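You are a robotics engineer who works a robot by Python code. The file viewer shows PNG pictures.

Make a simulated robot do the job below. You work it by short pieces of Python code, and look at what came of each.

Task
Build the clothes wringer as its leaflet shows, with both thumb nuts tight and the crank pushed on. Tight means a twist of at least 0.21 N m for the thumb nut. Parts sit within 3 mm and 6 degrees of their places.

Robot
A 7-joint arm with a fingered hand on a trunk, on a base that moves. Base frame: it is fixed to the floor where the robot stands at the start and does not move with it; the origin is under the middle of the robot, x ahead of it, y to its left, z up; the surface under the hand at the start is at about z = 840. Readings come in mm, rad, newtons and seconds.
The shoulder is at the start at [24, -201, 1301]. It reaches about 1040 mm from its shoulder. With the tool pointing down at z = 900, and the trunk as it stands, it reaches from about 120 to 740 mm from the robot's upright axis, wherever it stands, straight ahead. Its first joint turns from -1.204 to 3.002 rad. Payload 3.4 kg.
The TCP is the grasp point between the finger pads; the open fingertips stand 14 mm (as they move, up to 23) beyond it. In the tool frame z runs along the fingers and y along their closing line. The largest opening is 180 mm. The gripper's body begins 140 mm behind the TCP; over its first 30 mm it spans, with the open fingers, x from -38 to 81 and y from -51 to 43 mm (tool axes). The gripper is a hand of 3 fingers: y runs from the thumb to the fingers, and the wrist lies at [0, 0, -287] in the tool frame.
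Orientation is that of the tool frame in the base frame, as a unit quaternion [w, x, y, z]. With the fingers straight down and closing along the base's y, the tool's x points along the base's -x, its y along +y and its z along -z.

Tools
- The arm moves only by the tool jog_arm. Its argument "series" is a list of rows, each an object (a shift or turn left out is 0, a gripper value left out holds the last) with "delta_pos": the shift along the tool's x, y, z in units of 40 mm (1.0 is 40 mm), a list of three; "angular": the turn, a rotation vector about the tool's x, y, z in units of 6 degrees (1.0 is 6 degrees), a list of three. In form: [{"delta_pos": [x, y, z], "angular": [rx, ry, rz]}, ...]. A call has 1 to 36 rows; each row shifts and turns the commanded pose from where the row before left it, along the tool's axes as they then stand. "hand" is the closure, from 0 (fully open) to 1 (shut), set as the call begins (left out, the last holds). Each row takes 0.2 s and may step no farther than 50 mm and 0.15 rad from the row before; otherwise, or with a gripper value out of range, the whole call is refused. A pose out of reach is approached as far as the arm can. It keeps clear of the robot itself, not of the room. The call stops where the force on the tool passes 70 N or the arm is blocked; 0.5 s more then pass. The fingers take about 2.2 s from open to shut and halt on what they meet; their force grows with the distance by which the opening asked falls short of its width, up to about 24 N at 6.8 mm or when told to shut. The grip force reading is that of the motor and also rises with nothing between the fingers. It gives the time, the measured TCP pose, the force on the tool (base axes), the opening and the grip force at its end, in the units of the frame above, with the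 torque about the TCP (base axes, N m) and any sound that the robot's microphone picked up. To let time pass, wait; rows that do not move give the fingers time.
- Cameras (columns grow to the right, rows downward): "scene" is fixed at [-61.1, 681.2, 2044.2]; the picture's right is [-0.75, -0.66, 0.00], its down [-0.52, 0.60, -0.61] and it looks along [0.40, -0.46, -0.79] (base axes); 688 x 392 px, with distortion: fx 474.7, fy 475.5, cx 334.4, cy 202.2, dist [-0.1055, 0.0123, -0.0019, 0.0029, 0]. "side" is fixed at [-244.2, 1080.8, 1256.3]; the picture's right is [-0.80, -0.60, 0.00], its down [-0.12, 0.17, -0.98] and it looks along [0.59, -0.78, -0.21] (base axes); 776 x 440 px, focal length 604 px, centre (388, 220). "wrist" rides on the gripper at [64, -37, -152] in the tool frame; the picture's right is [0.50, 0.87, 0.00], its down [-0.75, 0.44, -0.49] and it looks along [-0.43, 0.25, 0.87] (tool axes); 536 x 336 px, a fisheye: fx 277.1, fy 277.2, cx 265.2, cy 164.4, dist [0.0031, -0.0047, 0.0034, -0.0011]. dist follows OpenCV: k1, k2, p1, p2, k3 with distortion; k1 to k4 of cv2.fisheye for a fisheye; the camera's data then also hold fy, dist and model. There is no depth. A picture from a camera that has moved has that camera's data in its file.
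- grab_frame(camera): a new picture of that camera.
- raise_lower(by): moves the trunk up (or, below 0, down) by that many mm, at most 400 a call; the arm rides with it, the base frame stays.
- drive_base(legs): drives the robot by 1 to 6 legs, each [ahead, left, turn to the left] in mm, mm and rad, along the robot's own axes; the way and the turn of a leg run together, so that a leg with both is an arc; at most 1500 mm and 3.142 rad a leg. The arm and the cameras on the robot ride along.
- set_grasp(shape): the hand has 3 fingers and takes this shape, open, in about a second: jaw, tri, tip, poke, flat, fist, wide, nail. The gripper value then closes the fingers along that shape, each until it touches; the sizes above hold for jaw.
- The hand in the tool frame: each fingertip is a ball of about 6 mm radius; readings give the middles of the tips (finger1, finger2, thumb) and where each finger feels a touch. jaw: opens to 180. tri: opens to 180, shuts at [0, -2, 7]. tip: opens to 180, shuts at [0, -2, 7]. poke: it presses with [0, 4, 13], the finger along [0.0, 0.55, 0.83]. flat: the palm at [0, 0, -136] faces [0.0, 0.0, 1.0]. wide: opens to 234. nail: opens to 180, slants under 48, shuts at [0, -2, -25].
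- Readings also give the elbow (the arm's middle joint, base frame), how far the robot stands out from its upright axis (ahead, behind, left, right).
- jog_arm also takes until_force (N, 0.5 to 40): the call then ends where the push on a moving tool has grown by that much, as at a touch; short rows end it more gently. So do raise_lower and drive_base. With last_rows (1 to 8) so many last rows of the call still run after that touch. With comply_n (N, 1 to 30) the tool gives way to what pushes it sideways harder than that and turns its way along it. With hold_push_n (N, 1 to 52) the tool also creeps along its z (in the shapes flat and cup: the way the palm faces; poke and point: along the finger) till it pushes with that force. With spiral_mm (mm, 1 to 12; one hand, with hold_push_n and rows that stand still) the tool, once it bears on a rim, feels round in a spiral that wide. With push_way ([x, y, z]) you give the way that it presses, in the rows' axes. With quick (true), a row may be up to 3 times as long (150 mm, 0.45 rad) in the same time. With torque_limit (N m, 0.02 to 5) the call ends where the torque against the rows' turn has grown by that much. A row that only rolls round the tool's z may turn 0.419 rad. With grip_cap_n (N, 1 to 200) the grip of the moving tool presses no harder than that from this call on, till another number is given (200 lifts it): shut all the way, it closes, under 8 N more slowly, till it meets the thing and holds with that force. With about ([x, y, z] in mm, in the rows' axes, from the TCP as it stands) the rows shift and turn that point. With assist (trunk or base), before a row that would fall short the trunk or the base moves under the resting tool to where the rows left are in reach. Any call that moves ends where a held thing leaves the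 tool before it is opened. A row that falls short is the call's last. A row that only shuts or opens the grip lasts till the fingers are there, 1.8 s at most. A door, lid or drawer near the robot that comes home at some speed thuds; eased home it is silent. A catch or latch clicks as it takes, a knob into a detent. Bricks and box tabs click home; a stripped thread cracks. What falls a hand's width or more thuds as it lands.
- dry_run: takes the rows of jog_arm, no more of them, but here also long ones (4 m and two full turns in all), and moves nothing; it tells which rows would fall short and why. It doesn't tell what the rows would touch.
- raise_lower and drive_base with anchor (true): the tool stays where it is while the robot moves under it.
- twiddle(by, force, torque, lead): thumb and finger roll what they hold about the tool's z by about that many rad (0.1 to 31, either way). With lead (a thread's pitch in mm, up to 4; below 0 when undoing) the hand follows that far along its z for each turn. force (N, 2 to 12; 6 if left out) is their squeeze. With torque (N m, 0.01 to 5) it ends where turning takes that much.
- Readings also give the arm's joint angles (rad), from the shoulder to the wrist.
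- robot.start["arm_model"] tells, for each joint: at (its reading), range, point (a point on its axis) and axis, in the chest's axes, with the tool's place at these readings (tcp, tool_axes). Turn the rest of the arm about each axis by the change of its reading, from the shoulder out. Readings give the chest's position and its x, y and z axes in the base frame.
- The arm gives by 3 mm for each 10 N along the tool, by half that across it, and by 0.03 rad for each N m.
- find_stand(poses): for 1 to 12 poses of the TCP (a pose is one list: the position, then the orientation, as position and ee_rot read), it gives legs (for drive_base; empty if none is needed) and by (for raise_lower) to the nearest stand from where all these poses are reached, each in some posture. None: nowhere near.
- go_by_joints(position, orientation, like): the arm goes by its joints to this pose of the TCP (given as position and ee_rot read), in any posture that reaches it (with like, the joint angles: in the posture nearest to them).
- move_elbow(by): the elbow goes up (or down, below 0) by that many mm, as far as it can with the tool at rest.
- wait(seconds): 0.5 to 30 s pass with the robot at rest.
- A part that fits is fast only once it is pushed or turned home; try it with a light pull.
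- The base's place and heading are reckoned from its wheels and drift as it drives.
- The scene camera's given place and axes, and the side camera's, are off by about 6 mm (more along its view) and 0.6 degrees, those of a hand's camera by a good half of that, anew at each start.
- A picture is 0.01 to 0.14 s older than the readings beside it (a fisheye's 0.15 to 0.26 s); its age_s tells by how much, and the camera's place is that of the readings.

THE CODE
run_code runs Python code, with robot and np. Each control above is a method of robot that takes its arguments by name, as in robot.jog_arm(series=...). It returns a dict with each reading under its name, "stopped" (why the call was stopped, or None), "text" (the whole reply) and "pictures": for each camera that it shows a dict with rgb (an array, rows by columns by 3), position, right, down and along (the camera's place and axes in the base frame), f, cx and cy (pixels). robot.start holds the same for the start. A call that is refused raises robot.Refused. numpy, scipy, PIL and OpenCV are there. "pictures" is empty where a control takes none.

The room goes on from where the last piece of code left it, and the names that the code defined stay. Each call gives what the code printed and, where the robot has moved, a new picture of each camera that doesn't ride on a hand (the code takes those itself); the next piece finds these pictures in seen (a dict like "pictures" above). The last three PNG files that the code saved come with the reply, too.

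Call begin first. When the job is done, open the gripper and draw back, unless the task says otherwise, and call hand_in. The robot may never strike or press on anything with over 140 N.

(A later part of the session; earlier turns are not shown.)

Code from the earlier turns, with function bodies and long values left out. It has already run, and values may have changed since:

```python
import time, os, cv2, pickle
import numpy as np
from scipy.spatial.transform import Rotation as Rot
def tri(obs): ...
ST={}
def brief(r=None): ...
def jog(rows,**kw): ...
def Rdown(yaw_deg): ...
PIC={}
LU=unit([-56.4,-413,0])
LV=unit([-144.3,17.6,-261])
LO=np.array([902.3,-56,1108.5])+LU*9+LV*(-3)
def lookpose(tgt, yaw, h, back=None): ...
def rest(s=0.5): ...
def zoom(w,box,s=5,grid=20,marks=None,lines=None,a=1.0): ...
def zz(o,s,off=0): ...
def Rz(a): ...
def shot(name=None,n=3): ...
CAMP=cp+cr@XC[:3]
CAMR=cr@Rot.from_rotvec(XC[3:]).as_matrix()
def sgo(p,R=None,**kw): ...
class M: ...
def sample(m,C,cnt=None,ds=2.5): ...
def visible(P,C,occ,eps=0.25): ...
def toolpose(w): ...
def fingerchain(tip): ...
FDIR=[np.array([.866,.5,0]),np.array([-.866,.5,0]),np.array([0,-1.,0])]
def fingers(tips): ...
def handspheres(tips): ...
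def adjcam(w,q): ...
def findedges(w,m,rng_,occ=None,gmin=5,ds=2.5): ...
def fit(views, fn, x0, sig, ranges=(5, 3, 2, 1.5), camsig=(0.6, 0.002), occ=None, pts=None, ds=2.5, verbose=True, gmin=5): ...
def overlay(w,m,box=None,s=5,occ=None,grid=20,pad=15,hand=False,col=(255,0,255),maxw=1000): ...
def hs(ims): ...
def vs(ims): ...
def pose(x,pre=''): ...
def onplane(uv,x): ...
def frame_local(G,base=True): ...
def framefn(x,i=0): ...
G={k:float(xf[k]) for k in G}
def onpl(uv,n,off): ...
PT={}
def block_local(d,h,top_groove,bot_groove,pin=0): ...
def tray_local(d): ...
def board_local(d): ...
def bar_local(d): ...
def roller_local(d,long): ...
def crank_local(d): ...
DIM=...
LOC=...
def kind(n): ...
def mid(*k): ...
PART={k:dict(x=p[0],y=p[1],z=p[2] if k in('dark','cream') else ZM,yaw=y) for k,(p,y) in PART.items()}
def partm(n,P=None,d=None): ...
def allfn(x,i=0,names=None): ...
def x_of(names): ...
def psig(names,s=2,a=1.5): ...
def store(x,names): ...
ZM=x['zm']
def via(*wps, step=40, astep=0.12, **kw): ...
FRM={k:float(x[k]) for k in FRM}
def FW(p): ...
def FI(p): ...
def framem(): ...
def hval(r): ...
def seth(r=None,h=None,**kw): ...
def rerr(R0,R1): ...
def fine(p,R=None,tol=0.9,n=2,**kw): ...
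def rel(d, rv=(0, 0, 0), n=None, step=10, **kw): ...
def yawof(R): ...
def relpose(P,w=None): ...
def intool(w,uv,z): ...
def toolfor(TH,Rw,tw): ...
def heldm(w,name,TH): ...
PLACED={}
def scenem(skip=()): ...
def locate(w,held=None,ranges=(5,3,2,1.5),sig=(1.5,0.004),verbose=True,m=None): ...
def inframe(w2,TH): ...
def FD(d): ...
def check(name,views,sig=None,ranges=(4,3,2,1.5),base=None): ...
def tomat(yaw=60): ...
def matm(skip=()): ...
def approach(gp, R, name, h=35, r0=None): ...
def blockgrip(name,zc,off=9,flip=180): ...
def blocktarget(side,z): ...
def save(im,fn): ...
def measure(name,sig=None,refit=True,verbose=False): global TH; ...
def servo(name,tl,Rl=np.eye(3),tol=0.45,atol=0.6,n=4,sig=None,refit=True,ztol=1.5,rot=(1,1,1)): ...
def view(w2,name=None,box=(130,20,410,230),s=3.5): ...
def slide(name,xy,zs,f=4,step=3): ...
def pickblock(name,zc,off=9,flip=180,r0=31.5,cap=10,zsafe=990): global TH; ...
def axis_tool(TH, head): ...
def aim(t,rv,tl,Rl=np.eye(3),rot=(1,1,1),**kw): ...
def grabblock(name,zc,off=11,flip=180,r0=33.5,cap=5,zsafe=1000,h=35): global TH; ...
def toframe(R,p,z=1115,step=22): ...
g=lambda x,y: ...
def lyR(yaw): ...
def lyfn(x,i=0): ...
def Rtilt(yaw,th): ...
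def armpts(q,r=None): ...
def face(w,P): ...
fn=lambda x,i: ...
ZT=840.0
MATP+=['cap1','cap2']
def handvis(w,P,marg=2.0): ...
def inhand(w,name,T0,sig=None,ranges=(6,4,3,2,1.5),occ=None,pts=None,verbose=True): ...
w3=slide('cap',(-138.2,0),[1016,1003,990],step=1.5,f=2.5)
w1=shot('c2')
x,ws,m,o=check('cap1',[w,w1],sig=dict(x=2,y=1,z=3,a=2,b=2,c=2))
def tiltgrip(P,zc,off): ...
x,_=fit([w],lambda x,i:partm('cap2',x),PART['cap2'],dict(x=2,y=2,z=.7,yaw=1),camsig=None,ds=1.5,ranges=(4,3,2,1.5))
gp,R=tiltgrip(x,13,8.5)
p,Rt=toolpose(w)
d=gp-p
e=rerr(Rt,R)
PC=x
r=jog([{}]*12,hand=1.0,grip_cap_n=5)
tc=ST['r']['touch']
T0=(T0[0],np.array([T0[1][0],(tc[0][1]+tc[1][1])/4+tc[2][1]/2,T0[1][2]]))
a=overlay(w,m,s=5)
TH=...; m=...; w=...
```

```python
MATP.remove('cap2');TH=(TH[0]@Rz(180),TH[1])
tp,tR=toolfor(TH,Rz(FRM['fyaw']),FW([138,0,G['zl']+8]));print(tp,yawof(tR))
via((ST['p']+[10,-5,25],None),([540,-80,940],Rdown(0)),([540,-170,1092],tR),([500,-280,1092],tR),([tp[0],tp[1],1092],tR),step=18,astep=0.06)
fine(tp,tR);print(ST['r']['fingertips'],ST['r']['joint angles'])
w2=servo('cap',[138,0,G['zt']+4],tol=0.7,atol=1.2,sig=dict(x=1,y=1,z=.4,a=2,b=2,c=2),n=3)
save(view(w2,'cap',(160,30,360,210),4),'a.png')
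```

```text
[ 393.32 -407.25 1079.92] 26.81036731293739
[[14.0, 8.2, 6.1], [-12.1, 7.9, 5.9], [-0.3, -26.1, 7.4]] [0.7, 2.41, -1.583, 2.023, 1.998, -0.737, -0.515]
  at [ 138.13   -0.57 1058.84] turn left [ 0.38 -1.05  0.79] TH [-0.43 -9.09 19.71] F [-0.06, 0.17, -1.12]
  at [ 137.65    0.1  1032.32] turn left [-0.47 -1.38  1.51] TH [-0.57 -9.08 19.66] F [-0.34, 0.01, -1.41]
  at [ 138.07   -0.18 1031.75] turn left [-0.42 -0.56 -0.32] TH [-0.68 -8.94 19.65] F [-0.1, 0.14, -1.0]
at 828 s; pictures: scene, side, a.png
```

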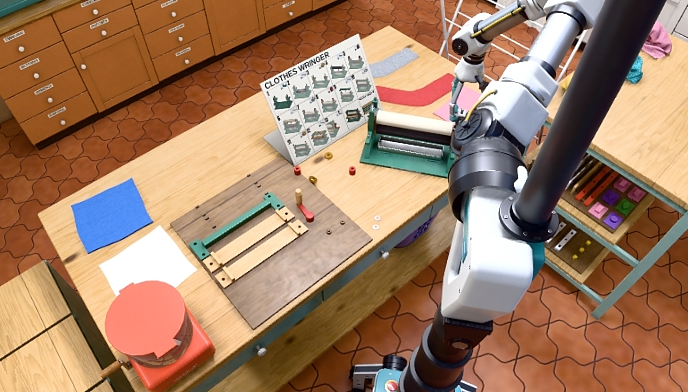

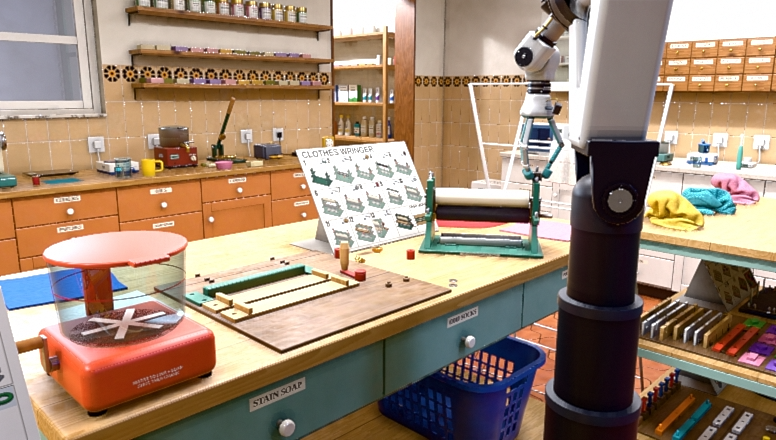

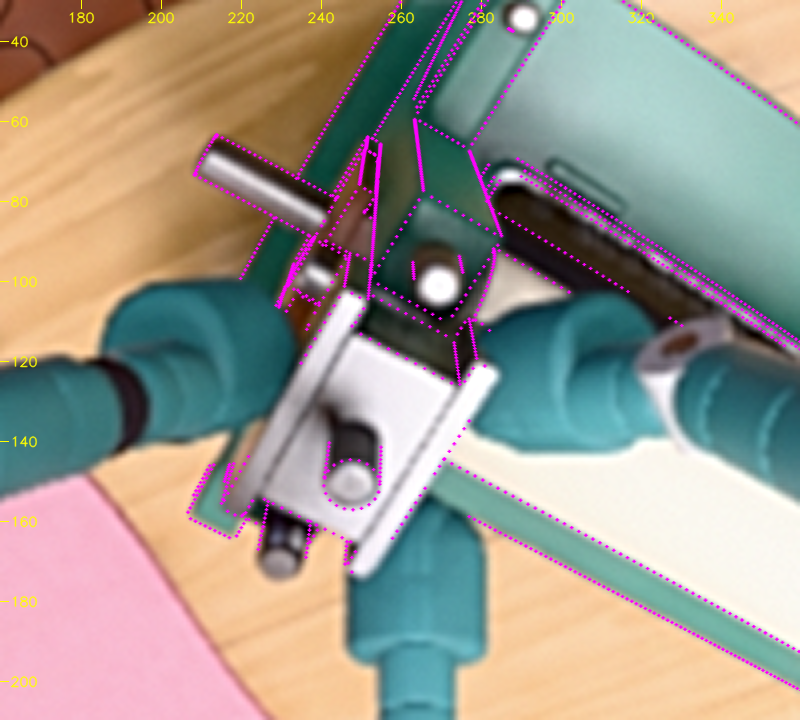

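```python
w3=slide('cap',(138,0),[1016,1003,988],step=1.5,f=2.5);brief()
t,rv=inframe(w3,TH)
if t[2]<999:
    rel([0,0,1]);seth(34);rel([0,0,25],step=10);w=shot('c1');rel([0,0,60],step=20);seth(h=0)
    sgo(FW([70,0,1100]),Rdown(-80));w1=shot('c2')
    PLACED['cap2']=(np.eye(3),np.array([138,0,982.]))
    x,ws,m,o=check('cap2',[w,w1],sig=dict(x=2,y=1,z=3,a=2,b=2,c=2));PLACED['cap2']=(np.eye(3),np.array([x['x'],x['y'],x['z']]))
    save(hs([overlay(ws[0],m+o,box=(200,60,330,190),s=5),overlay(ws[1],m+o,box=(190,110,320,240),s=5)]),'a.png')
```

```text
z 1016 -> [ 137.18    0.52 1015.82] [0.47 0.5  0.28] F [0.02, 0.26, -1.21] 
  z 1003 -> [ 138.06    0.56 1003.42] [0.14 0.49 0.51] F [-0.41, 0.17, -0.9] 
  z 988 -> [137.82   0.16 993.38] [0.62 1.08 0.54] F [0.65, -0.81, -1.11] STOP
t=837.4 p=[393.4, -408.2, 1014.7] z=[ 0.01  0.01 -1.  ] y=[0.88 0.47 0.01] F=[-0.1, -0.6, -1.8] T=[0.0, -0.02, 0.01] w=31.8 ff=5.1 {'mean force': [0.65, -0.81, -1.11], 'touch': [[14.2, 3.8, 6.4], [-11.8, 4.9, 7.2], [0.3, -22.4, 7.4]]}
fit x=137.16(0.22) y=0.14(0.21) z=981.33(0.27) a=-0.64(0.56) b=1.51(0.55) c=0.61(0.31) | n=255 med=0.33
at 849 s; pictures: scene, side, a.png
```

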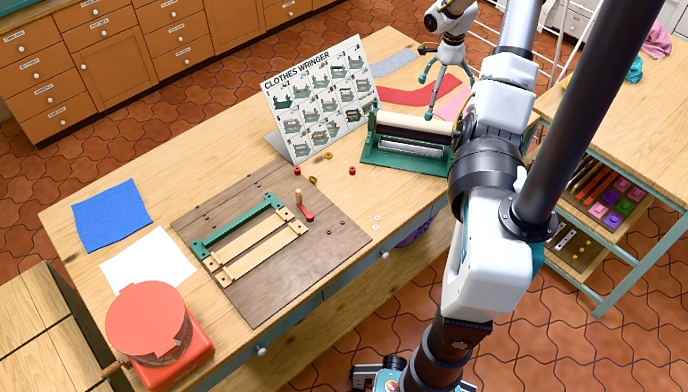

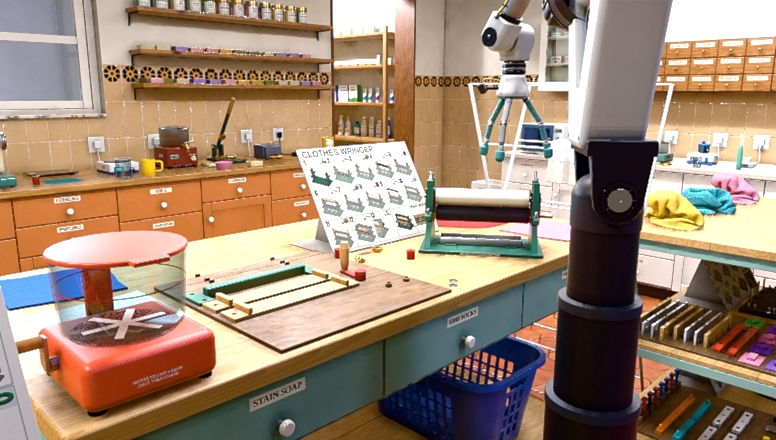

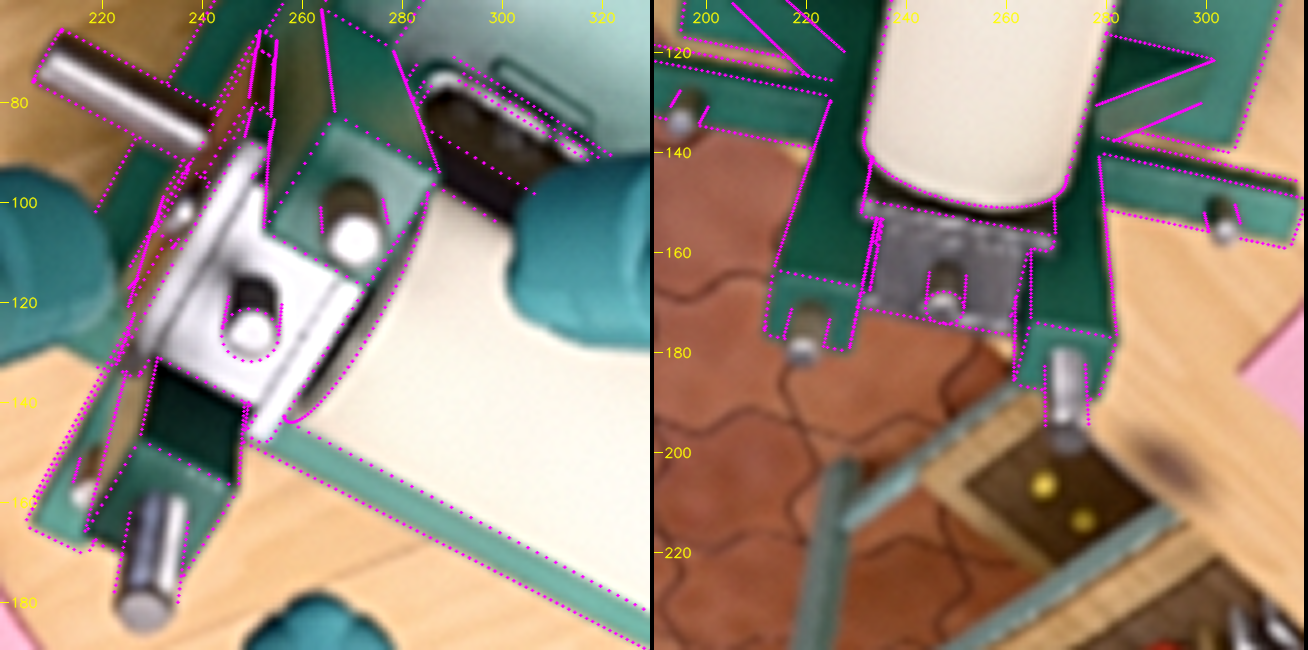

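```python
def leafm():
    m=M();R=np.array([LU,LV,np.cross(LU,LV)]).T;mm=M().obox(np.array([0,0,-3.]),np.array([420,305,3.])).tf(R,LO+[1.5,0.6,0]);return mm
def tipsfor(r,shape='jaw'):
    z=7 if shape!='nail' else np.interp(r,[5,15.5,33,60],[-25,-25,-16.5,-5]);return np.array([e*r+[0,0,z] for e in FDIR])
def collspheres(tips):
    S=[]
    for b,k,d,t in fingers(tips):
        S+=[np.r_[b+(k-b)*s,8.5] for s in np.linspace(0,1,8)]+[np.r_[k+(d-k)*s,7.5] for s in np.linspace(0,1,7)]+[np.r_[t+(d-t)*s,6.5] for s in np.linspace(0,1,8)]
    S+=[np.r_[0,0,z,48] for z in(-180,-210,-240)]+[np.r_[0,0,-290,75],np.r_[72,-42,-165,26]]+[np.r_[e*30+[0,0,-155],20] for e in FDIR]
    return np.array(S)
def clearance(p,R,tips=None,m=None,table=True,who=False):
    S=collspheres(np.array(ST['r']['fingertips']) if tips is None else tips);X=S[:,:3]@R.T+p
    m=m or (scenem()+leafm()+matm());best=(1e9,None)
    for j,(N,d) in enumerate(m.occ):
        h=X@N.T-d;dist=np.where(h.max(1)>0,np.sqrt((np.maximum(h,0)**2).sum(1)) if len(d)==6 else h.max(1),h.max(1))-S[:,3];i=dist.argmin()
        if dist[i]<best[0]: best=(dist[i],(j,S[i,:3].round(0).tolist(),X[i].round(0).tolist()))
    return best if who else best[0]
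def pathclr(wps,tips=None,m=None):
    m=m or (scenem()+leafm()+matm());p0,R0=ST['p'],ST['R'];out=[]
    for p1,R1 in wps:
        R1=R0 if R1 is None else R1;p1=np.array(p1,float);rv=Rot.from_matrix(R0.T@R1).as_rotvec();n=int(max(np.linalg.norm(p1-p0)/15,np.linalg.norm(rv)/0.15))+2
        out.append(min(clearance(p0+(p1-p0)*t,R0@Rot.from_rotvec(rv*t).as_matrix(),tips,m) for t in np.linspace(0,1,n)));p0,R0=p1,R1
    return np.array(out)
def safe(*wps,marg=12,**kw):
    c=pathclr(wps)
    if c.min()<marg: print('clearance',c);raise Exception('too near')
    return via(*wps,**kw)
seth(62)
safe(([560,-200,1100],Rdown(-30)),([610,-90,1000],Rdown(0)))
NVW=[]
for nm,tg,yaw,h in [('N1',[670,-90,850],15,960),('N2',[665,-90,850],-50,960),('N3',[680,-70,850],100,965),('N4',[640,-90,850],170,990)]:
    p,R=lookpose(tg,yaw,h)
    try: safe((p,R));NVW.append(shot(nm));print(nm,p)
    except Exception as e: print(nm,e)
ims=[zoom(v,(150,50,400,260),3.7) for v in NVW]
save(vs([hs(ims[:2]),hs(ims[2:])]),'a.png')
```

```text
N1 [614.04 -37.71 962.04]
N2 [688.74 -17.19 962.04]
N3 [ 620.9  -123.02  967.04]
clearance [10.93]
N4 too near
at 866 s; pictures: scene, side, a.png
```

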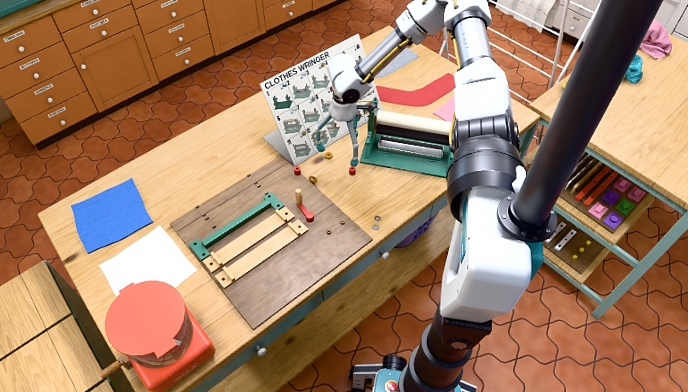

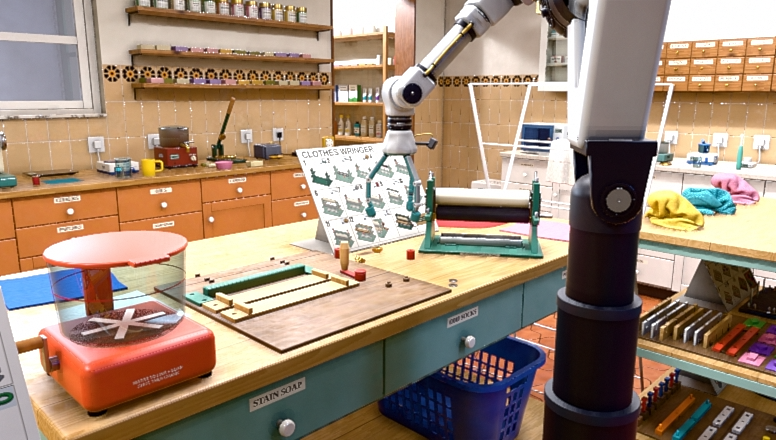

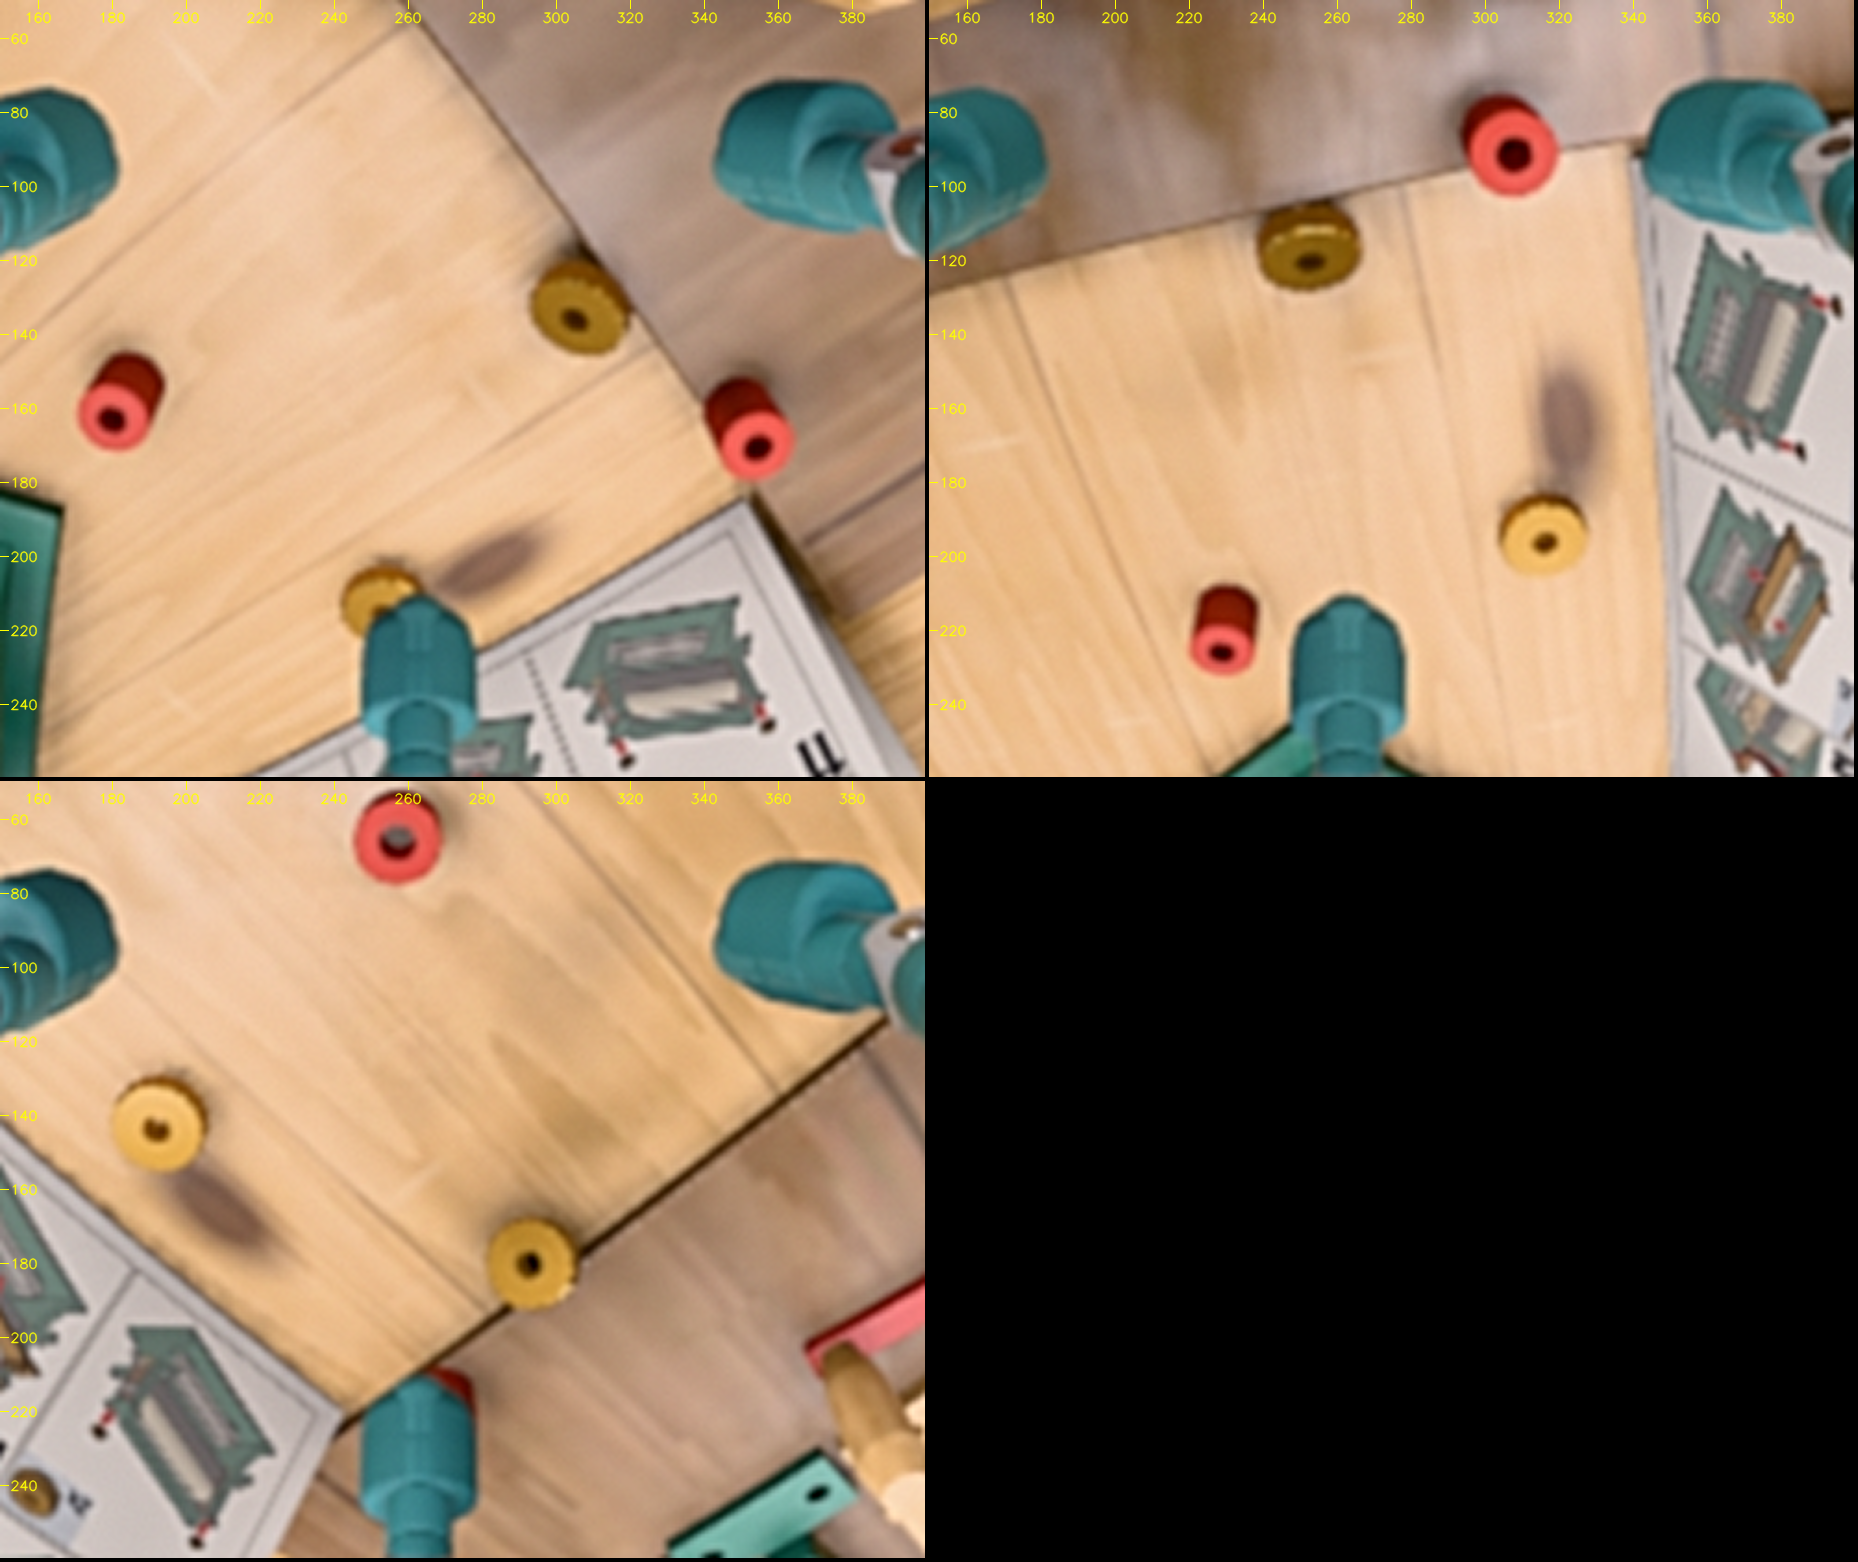

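```python
f4=zz((150,50),3.7);Z={'N1':f4,'N2':lambda x,y:f4(x-929,y),'N3':lambda x,y:f4(x,y-781)}
for nm,ob in dict(s1=dict(N1=(112,419),N2=(1221,652),N3=(397,842)),s2=dict(N1=(757,446),N2=(1514,154)),n1=dict(N2=(1544,542),N3=(156,1130)),n2=dict(N1=(575,320),N2=(1311,261),N3=(529,1264))).items():
    X,e=tri([(PIC[k],Z[k](*v)) for k,v in ob.items()]);PT[nm]=X;print(nm,X,e)
DIM.update(spr=10.3,sph=24,spi=4.3,nr=13.5,nh=13,nt=7,nbr=8,ni=3.3,wr=10,wi=4.3,wt=1.8)
LOC['spring']=lambda d:M().cyl((0,0,0),(0,0,d['sph']),d['spr']).circ((0,0,d['sph']),(0,0,1),d['spi'])
LOC['nut']=lambda d:M().cyl((0,0,d['nh']-d['nt']),(0,0,d['nh']),d['nr']).cyl((0,0,0),(0,0,d['nh']-d['nt']),d['nbr'],ends=(1,0)).circ((0,0,d['nh']),(0,0,1),d['ni'])
LOC['washer']=lambda d:M().circ((0,0,d['wt']),(0,0,1),d['wr']).circ((0,0,d['wt']),(0,0,1),d['wi'])
x0=dict(DIM,ax=PT['s1'][0],ay=PT['s1'][1],bx=PT['s2'][0],by=PT['s2'][1])
fn=lambda x,i:LOC['spring'](x).tf(np.eye(3),[x['ax'],x['ay'],ZT])+LOC['spring'](x).tf(np.eye(3),[x['bx'],x['by'],ZM])
x,ws=fit(NVW,fn,x0,dict(ax=2,ay=2,bx=2,by=2,spr=1,sph=3,spi=1),ds=1.2,ranges=(4,3,2,1.5))
for k in('spr','sph','spi'):DIM[k]=x[k]
PART['spring1']=dict(x=x['ax'],y=x['ay'],z=ZT,yaw=0);PART['spring2']=dict(x=x['bx'],y=x['by'],z=ZM,yaw=0)
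x0=dict(DIM,ax=PT['n1'][0],ay=PT['n1'][1],az=ZT,ayaw=0,cx=PT['n2'][0]+1,cy=PT['n2'][1]+5,cz=PT['n2'][2]-12,cyaw=-7.7,crx=24,cry=0)
fn=lambda x,i:LOC['nut'](x).tf(*pose(x,'a'))+LOC['nut'](x).tf(*pose(x,'c'))
x,ws2=fit(ws,fn,x0,dict(ax=2,ay=2,cx=2,cy=3,cz=2,crx=8,cry=5,nr=1,nh=2,nt=2,nbr=2,ni=1),ds=1.2,ranges=(4,3,2,1.5),camsig=(0.3,0.001))
for k in('nr','nh','nt','nbr','ni'):DIM[k]=x[k]
PART['nut1']=dict(x=x['ax'],y=x['ay'],z=ZT,yaw=0);PART['nut2']={k:x['c'+k] for k in('x','y','z','yaw','rx','ry')}
save(vs([hs([overlay(v,partm(n),s=6,pad=8,grid=0) for v in ws2 for n in ns]) for ns in(('spring1','spring2'),('nut1','nut2'))]),'a.png')
```

```text
s1 [ 599.53 -146.75  865.78] [0.5, 0.2, 0.8]
s2 [731.85 -21.77 874.44] [0.1, 0.1]
n1 [ 708.17 -149.25  854.16] [0.2, 0.3]
n2 [673.42 -36.91 856.63] [0.6, 0.2, 0.8]
fit ax=599.51(0.37) ay=-147.64(0.41) bx=732.45(0.40) by=-21.55(0.37) spr=10.83(0.05) sph=22.83(0.26) spi=4.17(0.08) | n=909 med=0.15
fit ax=709.17(0.26) ay=-150.36(0.27) cx=674.47(0.25) cy=-30.22(0.31) cz=844.10(0.30) crx=32.06(0.58) cry=1.99(0.81) nr=13.98(0.06) nh=11.87(0.43) nt=8.23(0.22) nbr=11.41(0.37) ni=3.78(0.11) | n=1067 med=0.25
at 866 s; pictures: a.png
```

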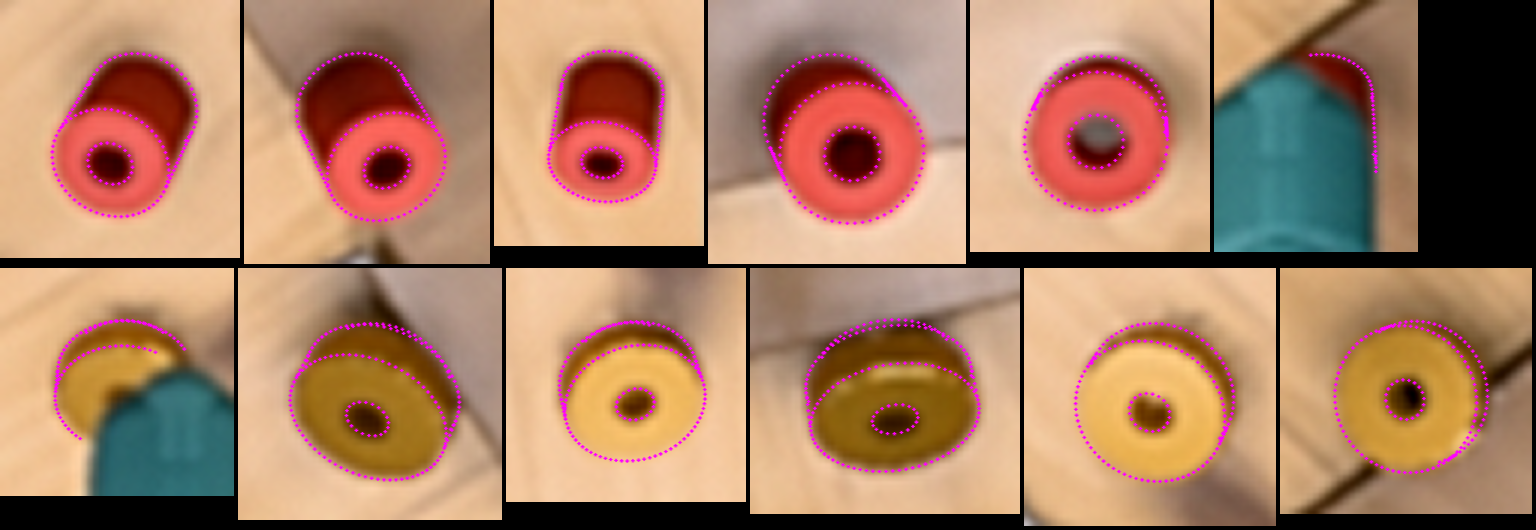

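```python
import inspect
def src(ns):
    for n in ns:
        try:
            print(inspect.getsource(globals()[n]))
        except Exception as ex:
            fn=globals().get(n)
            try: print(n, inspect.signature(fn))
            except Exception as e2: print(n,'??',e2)
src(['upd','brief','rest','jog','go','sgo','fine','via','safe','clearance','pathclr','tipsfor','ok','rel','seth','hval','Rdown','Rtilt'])
```

```text
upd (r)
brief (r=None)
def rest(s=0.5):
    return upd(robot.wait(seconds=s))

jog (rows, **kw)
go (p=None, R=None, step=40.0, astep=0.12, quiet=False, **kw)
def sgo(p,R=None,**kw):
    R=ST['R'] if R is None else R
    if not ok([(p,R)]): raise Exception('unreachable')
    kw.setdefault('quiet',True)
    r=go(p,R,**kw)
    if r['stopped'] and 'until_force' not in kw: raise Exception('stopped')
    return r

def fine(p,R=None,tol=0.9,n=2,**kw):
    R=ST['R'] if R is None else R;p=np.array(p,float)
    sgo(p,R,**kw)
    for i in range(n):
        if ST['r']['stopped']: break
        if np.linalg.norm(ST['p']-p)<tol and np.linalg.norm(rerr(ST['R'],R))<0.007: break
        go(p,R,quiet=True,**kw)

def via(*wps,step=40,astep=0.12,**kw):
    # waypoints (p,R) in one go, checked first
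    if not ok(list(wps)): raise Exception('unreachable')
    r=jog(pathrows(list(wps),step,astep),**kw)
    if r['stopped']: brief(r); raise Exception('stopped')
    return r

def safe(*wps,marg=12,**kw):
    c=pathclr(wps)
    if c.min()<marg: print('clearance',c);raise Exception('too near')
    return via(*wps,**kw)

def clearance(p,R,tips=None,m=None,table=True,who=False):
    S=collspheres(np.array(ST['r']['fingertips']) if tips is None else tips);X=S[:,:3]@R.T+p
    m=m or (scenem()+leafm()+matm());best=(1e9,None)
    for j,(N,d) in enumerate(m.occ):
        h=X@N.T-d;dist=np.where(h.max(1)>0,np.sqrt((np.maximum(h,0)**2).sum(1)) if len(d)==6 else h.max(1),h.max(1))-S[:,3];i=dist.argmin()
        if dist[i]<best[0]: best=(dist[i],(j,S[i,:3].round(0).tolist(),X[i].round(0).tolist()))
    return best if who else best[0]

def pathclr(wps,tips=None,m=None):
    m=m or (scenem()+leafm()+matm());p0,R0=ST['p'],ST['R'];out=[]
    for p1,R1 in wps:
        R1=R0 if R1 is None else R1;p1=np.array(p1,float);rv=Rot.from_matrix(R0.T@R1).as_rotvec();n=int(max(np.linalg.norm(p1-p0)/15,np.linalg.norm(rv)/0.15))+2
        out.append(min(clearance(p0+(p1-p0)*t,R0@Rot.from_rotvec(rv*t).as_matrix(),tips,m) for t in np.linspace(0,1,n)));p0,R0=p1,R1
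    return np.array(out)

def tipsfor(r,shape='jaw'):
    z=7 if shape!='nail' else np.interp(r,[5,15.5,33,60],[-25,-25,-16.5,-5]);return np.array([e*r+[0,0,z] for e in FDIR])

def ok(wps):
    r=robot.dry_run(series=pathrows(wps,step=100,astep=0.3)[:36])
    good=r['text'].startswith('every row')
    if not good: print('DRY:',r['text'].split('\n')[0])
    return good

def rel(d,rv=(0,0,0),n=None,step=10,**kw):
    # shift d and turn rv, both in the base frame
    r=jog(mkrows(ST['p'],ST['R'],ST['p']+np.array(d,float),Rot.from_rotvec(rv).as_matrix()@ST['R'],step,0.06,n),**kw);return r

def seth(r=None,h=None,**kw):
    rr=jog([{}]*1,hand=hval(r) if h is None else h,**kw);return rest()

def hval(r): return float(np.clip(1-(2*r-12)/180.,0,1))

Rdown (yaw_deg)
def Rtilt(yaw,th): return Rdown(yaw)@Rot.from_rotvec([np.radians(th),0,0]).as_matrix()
at 866 s; pictures: none, as the robot has not moved
```

```python
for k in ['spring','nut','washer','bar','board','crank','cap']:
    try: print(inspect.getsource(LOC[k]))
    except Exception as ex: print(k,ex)
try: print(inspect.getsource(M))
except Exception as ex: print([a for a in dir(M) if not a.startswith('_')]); 
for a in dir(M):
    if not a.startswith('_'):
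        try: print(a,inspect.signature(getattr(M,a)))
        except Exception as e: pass
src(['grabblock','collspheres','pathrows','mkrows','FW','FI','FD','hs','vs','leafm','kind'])
print(FDIR,CAMP,CAMR); brief(); print(ST['r']['text']); print(list(PIC.keys()))
sc=robot.grab_frame(camera='scene')['pictures']['scene'];sd=robot.grab_frame(camera='side')['pictures']['side']
save(cv2.resize(sc['rgb'],None,fx=2,fy=2,interpolation=cv2.INTER_CUBIC),'a.png');save(cv2.resize(sd['rgb'],None,fx=2,fy=2,interpolation=cv2.INTER_CUBIC),'b.png')
```

```text
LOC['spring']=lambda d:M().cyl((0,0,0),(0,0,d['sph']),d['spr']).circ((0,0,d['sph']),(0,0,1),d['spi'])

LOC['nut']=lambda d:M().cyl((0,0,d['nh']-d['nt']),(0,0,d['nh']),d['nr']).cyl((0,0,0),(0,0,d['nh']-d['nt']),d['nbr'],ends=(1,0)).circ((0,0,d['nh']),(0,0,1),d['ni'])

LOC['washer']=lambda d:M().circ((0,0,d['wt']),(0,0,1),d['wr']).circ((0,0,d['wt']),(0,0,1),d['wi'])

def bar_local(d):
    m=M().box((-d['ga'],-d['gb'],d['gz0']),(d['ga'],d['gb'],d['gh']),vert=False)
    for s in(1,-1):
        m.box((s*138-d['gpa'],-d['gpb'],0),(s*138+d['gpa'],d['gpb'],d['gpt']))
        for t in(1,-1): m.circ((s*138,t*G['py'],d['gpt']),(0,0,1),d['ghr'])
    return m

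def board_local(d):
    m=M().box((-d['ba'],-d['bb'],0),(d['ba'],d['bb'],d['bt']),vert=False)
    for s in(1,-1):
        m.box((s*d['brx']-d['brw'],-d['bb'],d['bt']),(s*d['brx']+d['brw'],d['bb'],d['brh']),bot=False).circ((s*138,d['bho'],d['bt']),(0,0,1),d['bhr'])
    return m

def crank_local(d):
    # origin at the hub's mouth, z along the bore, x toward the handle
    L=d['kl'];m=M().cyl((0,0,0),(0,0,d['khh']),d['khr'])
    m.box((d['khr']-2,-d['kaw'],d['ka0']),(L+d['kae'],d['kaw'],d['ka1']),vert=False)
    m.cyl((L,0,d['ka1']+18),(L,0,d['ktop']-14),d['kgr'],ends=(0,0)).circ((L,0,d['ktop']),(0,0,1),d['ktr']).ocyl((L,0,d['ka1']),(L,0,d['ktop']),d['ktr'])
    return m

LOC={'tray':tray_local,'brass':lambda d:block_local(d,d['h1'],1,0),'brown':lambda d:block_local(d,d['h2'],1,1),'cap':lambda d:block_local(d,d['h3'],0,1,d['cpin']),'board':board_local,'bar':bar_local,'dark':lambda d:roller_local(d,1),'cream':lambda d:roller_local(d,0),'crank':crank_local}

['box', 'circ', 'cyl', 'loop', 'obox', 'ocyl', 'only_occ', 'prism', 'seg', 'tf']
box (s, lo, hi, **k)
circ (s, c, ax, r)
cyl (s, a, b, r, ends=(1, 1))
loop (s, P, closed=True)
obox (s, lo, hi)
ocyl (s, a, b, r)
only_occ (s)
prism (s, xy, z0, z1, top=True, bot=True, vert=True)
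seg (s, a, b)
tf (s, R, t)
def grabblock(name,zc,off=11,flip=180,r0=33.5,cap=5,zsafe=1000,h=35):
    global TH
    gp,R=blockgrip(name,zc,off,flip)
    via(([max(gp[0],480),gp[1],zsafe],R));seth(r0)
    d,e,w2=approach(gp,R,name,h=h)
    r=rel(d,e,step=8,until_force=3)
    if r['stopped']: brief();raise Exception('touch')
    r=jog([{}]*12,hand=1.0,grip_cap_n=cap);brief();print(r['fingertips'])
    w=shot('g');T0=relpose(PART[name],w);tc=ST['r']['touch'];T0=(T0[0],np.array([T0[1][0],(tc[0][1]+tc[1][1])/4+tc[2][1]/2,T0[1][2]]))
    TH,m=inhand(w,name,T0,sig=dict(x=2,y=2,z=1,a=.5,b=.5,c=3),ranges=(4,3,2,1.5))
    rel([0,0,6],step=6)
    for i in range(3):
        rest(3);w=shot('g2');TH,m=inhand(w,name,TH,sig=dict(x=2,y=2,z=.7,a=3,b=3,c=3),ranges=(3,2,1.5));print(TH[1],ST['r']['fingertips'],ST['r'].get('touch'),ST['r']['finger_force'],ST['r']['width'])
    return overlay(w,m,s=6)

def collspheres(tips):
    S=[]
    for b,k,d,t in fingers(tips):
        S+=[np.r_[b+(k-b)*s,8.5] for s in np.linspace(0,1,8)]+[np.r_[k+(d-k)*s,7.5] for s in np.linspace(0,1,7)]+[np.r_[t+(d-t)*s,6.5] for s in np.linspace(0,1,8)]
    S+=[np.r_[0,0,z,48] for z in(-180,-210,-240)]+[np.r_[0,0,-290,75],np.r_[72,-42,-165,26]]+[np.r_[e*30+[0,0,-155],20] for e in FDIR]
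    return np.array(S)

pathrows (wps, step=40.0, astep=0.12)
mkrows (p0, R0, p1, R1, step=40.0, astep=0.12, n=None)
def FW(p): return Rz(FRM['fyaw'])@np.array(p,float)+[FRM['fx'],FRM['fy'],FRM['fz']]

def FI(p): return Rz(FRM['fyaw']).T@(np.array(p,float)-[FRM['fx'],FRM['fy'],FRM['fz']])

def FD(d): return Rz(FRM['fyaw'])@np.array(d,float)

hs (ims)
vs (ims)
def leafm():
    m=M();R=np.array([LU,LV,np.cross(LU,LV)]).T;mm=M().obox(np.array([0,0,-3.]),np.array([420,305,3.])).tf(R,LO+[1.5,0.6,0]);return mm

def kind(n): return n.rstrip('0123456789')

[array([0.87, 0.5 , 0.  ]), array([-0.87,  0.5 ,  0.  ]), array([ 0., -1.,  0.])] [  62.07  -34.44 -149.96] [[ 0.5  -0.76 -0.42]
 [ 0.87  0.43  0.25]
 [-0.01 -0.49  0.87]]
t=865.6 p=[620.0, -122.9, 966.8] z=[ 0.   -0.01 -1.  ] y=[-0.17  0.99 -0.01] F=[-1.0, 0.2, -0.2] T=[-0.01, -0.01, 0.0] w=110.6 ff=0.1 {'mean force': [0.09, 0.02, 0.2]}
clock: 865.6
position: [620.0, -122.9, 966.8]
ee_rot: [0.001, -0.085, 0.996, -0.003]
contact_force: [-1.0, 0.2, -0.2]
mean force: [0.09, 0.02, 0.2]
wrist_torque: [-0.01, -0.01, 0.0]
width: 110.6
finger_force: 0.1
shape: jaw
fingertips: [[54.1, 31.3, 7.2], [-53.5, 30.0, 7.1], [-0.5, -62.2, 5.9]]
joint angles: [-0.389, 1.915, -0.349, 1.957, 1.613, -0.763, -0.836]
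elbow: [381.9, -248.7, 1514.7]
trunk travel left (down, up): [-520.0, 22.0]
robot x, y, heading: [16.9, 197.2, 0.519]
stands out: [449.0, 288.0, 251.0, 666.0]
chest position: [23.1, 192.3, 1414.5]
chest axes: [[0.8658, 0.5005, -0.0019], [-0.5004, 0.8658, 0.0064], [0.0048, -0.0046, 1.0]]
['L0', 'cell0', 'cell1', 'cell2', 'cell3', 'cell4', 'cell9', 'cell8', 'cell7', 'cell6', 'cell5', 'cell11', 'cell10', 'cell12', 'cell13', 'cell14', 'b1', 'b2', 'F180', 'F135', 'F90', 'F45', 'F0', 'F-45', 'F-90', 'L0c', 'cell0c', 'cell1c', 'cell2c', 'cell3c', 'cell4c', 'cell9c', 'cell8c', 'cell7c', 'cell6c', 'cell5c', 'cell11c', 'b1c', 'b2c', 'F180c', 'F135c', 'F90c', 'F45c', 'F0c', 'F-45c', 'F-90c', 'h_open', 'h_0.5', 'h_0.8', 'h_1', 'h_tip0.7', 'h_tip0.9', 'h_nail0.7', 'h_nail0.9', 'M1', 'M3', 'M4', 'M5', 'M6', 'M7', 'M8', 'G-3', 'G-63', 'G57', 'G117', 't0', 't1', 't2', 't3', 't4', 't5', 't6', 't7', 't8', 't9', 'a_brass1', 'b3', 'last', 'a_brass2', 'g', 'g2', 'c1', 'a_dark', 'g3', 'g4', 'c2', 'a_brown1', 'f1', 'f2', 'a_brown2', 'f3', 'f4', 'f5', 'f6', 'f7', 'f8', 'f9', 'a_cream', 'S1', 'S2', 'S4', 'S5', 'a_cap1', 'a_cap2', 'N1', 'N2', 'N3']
at 866 s; pictures: a.png, b.png
```

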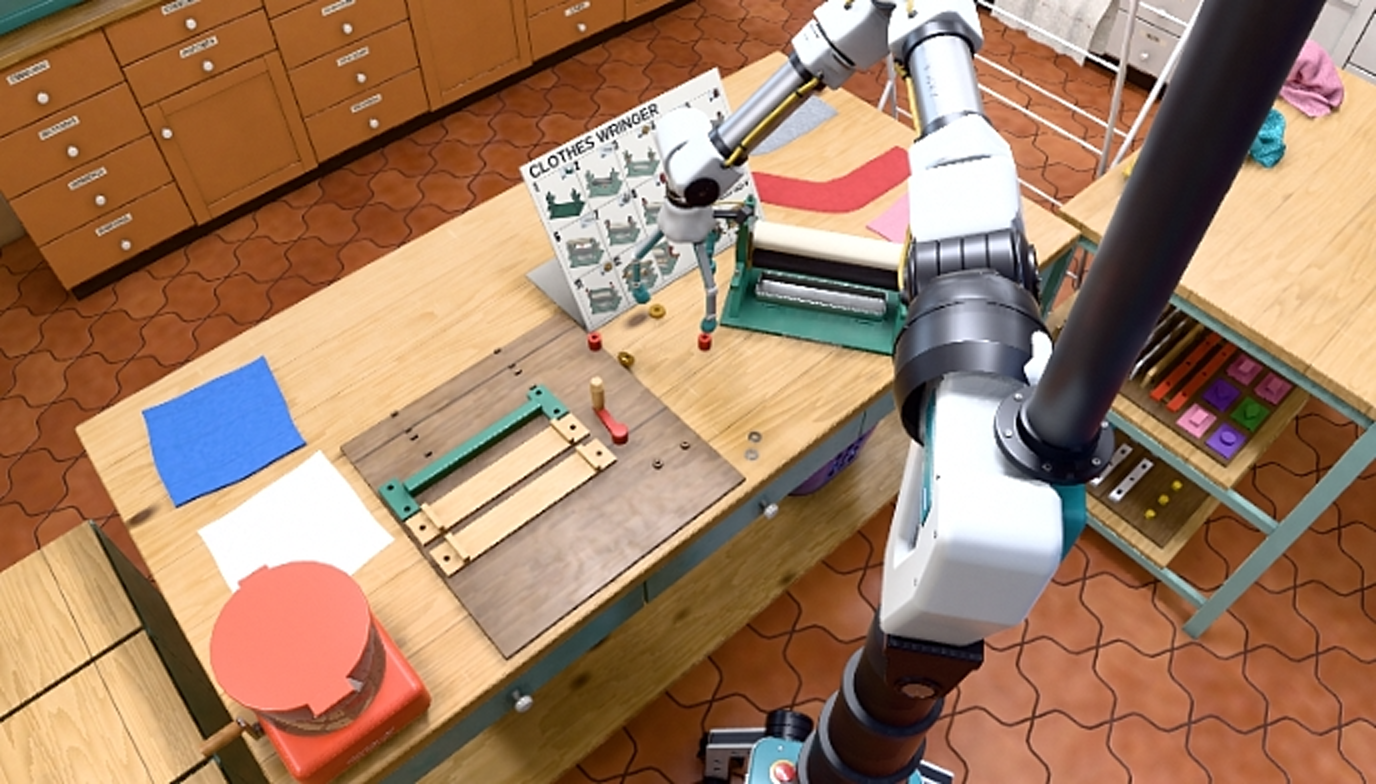

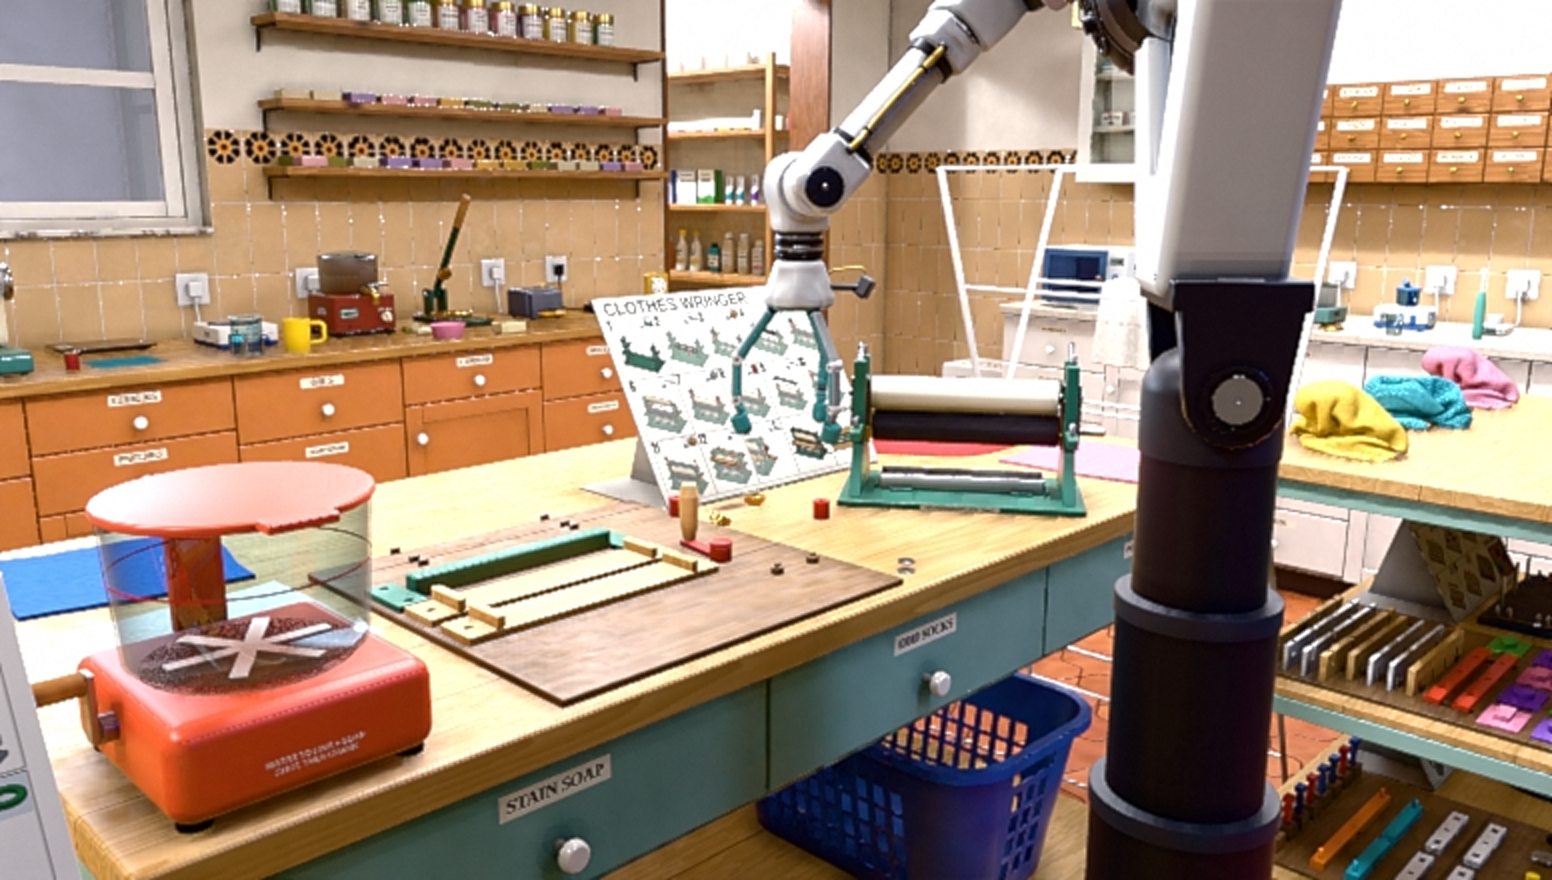

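```python
def cylgrip(name,zc,yaw,off):
    P=PART[name];R=Rdown(yaw);return np.array([P['x'],P['y'],P['z']+zc+7])+R[:,1]*off,R
gp,R=cylgrip('spring1',14,27,9)
print(gp,clearance(gp,R,tipsfor(34),who=True))
seth(34)
safe((gp+[0,0,100],R),marg=8)
fine(gp+[0,0,30],R);w=shot('a_spring1')
x,_=fit([w],lambda x,i:partm('spring1',x),PART['spring1'],dict(x=2,y=2),camsig=None,ds=1.5,ranges=(5,3,2,1.5))
print(x);brief()
save(hs([overlay(w,partm('spring1',x),s=10),zoom(w,(130,20,410,260),3)]),'a.png')
```

```text
[ 607.53 -143.56  861.  ] (np.float64(36.735635925754565), (0, [-29.0, 17.0, 7.0], [636.0, -162.0, 854.0]))
fit x=600.03(0.10) y=-147.42(0.09) | n=141 med=0.19
{'x': np.float64(600.0286073940589), 'y': np.float64(-147.41863837359696), 'z': 840.0, 'yaw': 0}
t=874.2 p=[607.2, -143.5, 890.1] z=[ 0. -0. -1.] y=[0.89 0.46 0.  ] F=[-0.4, 0.8, 0.2] T=[-0.01, 0.01, 0.01] w=56.5 ff=0.1 {'mean force': [-0.18, -0.1, -0.13]}
at 874 s; pictures: scene, side, a.png
```

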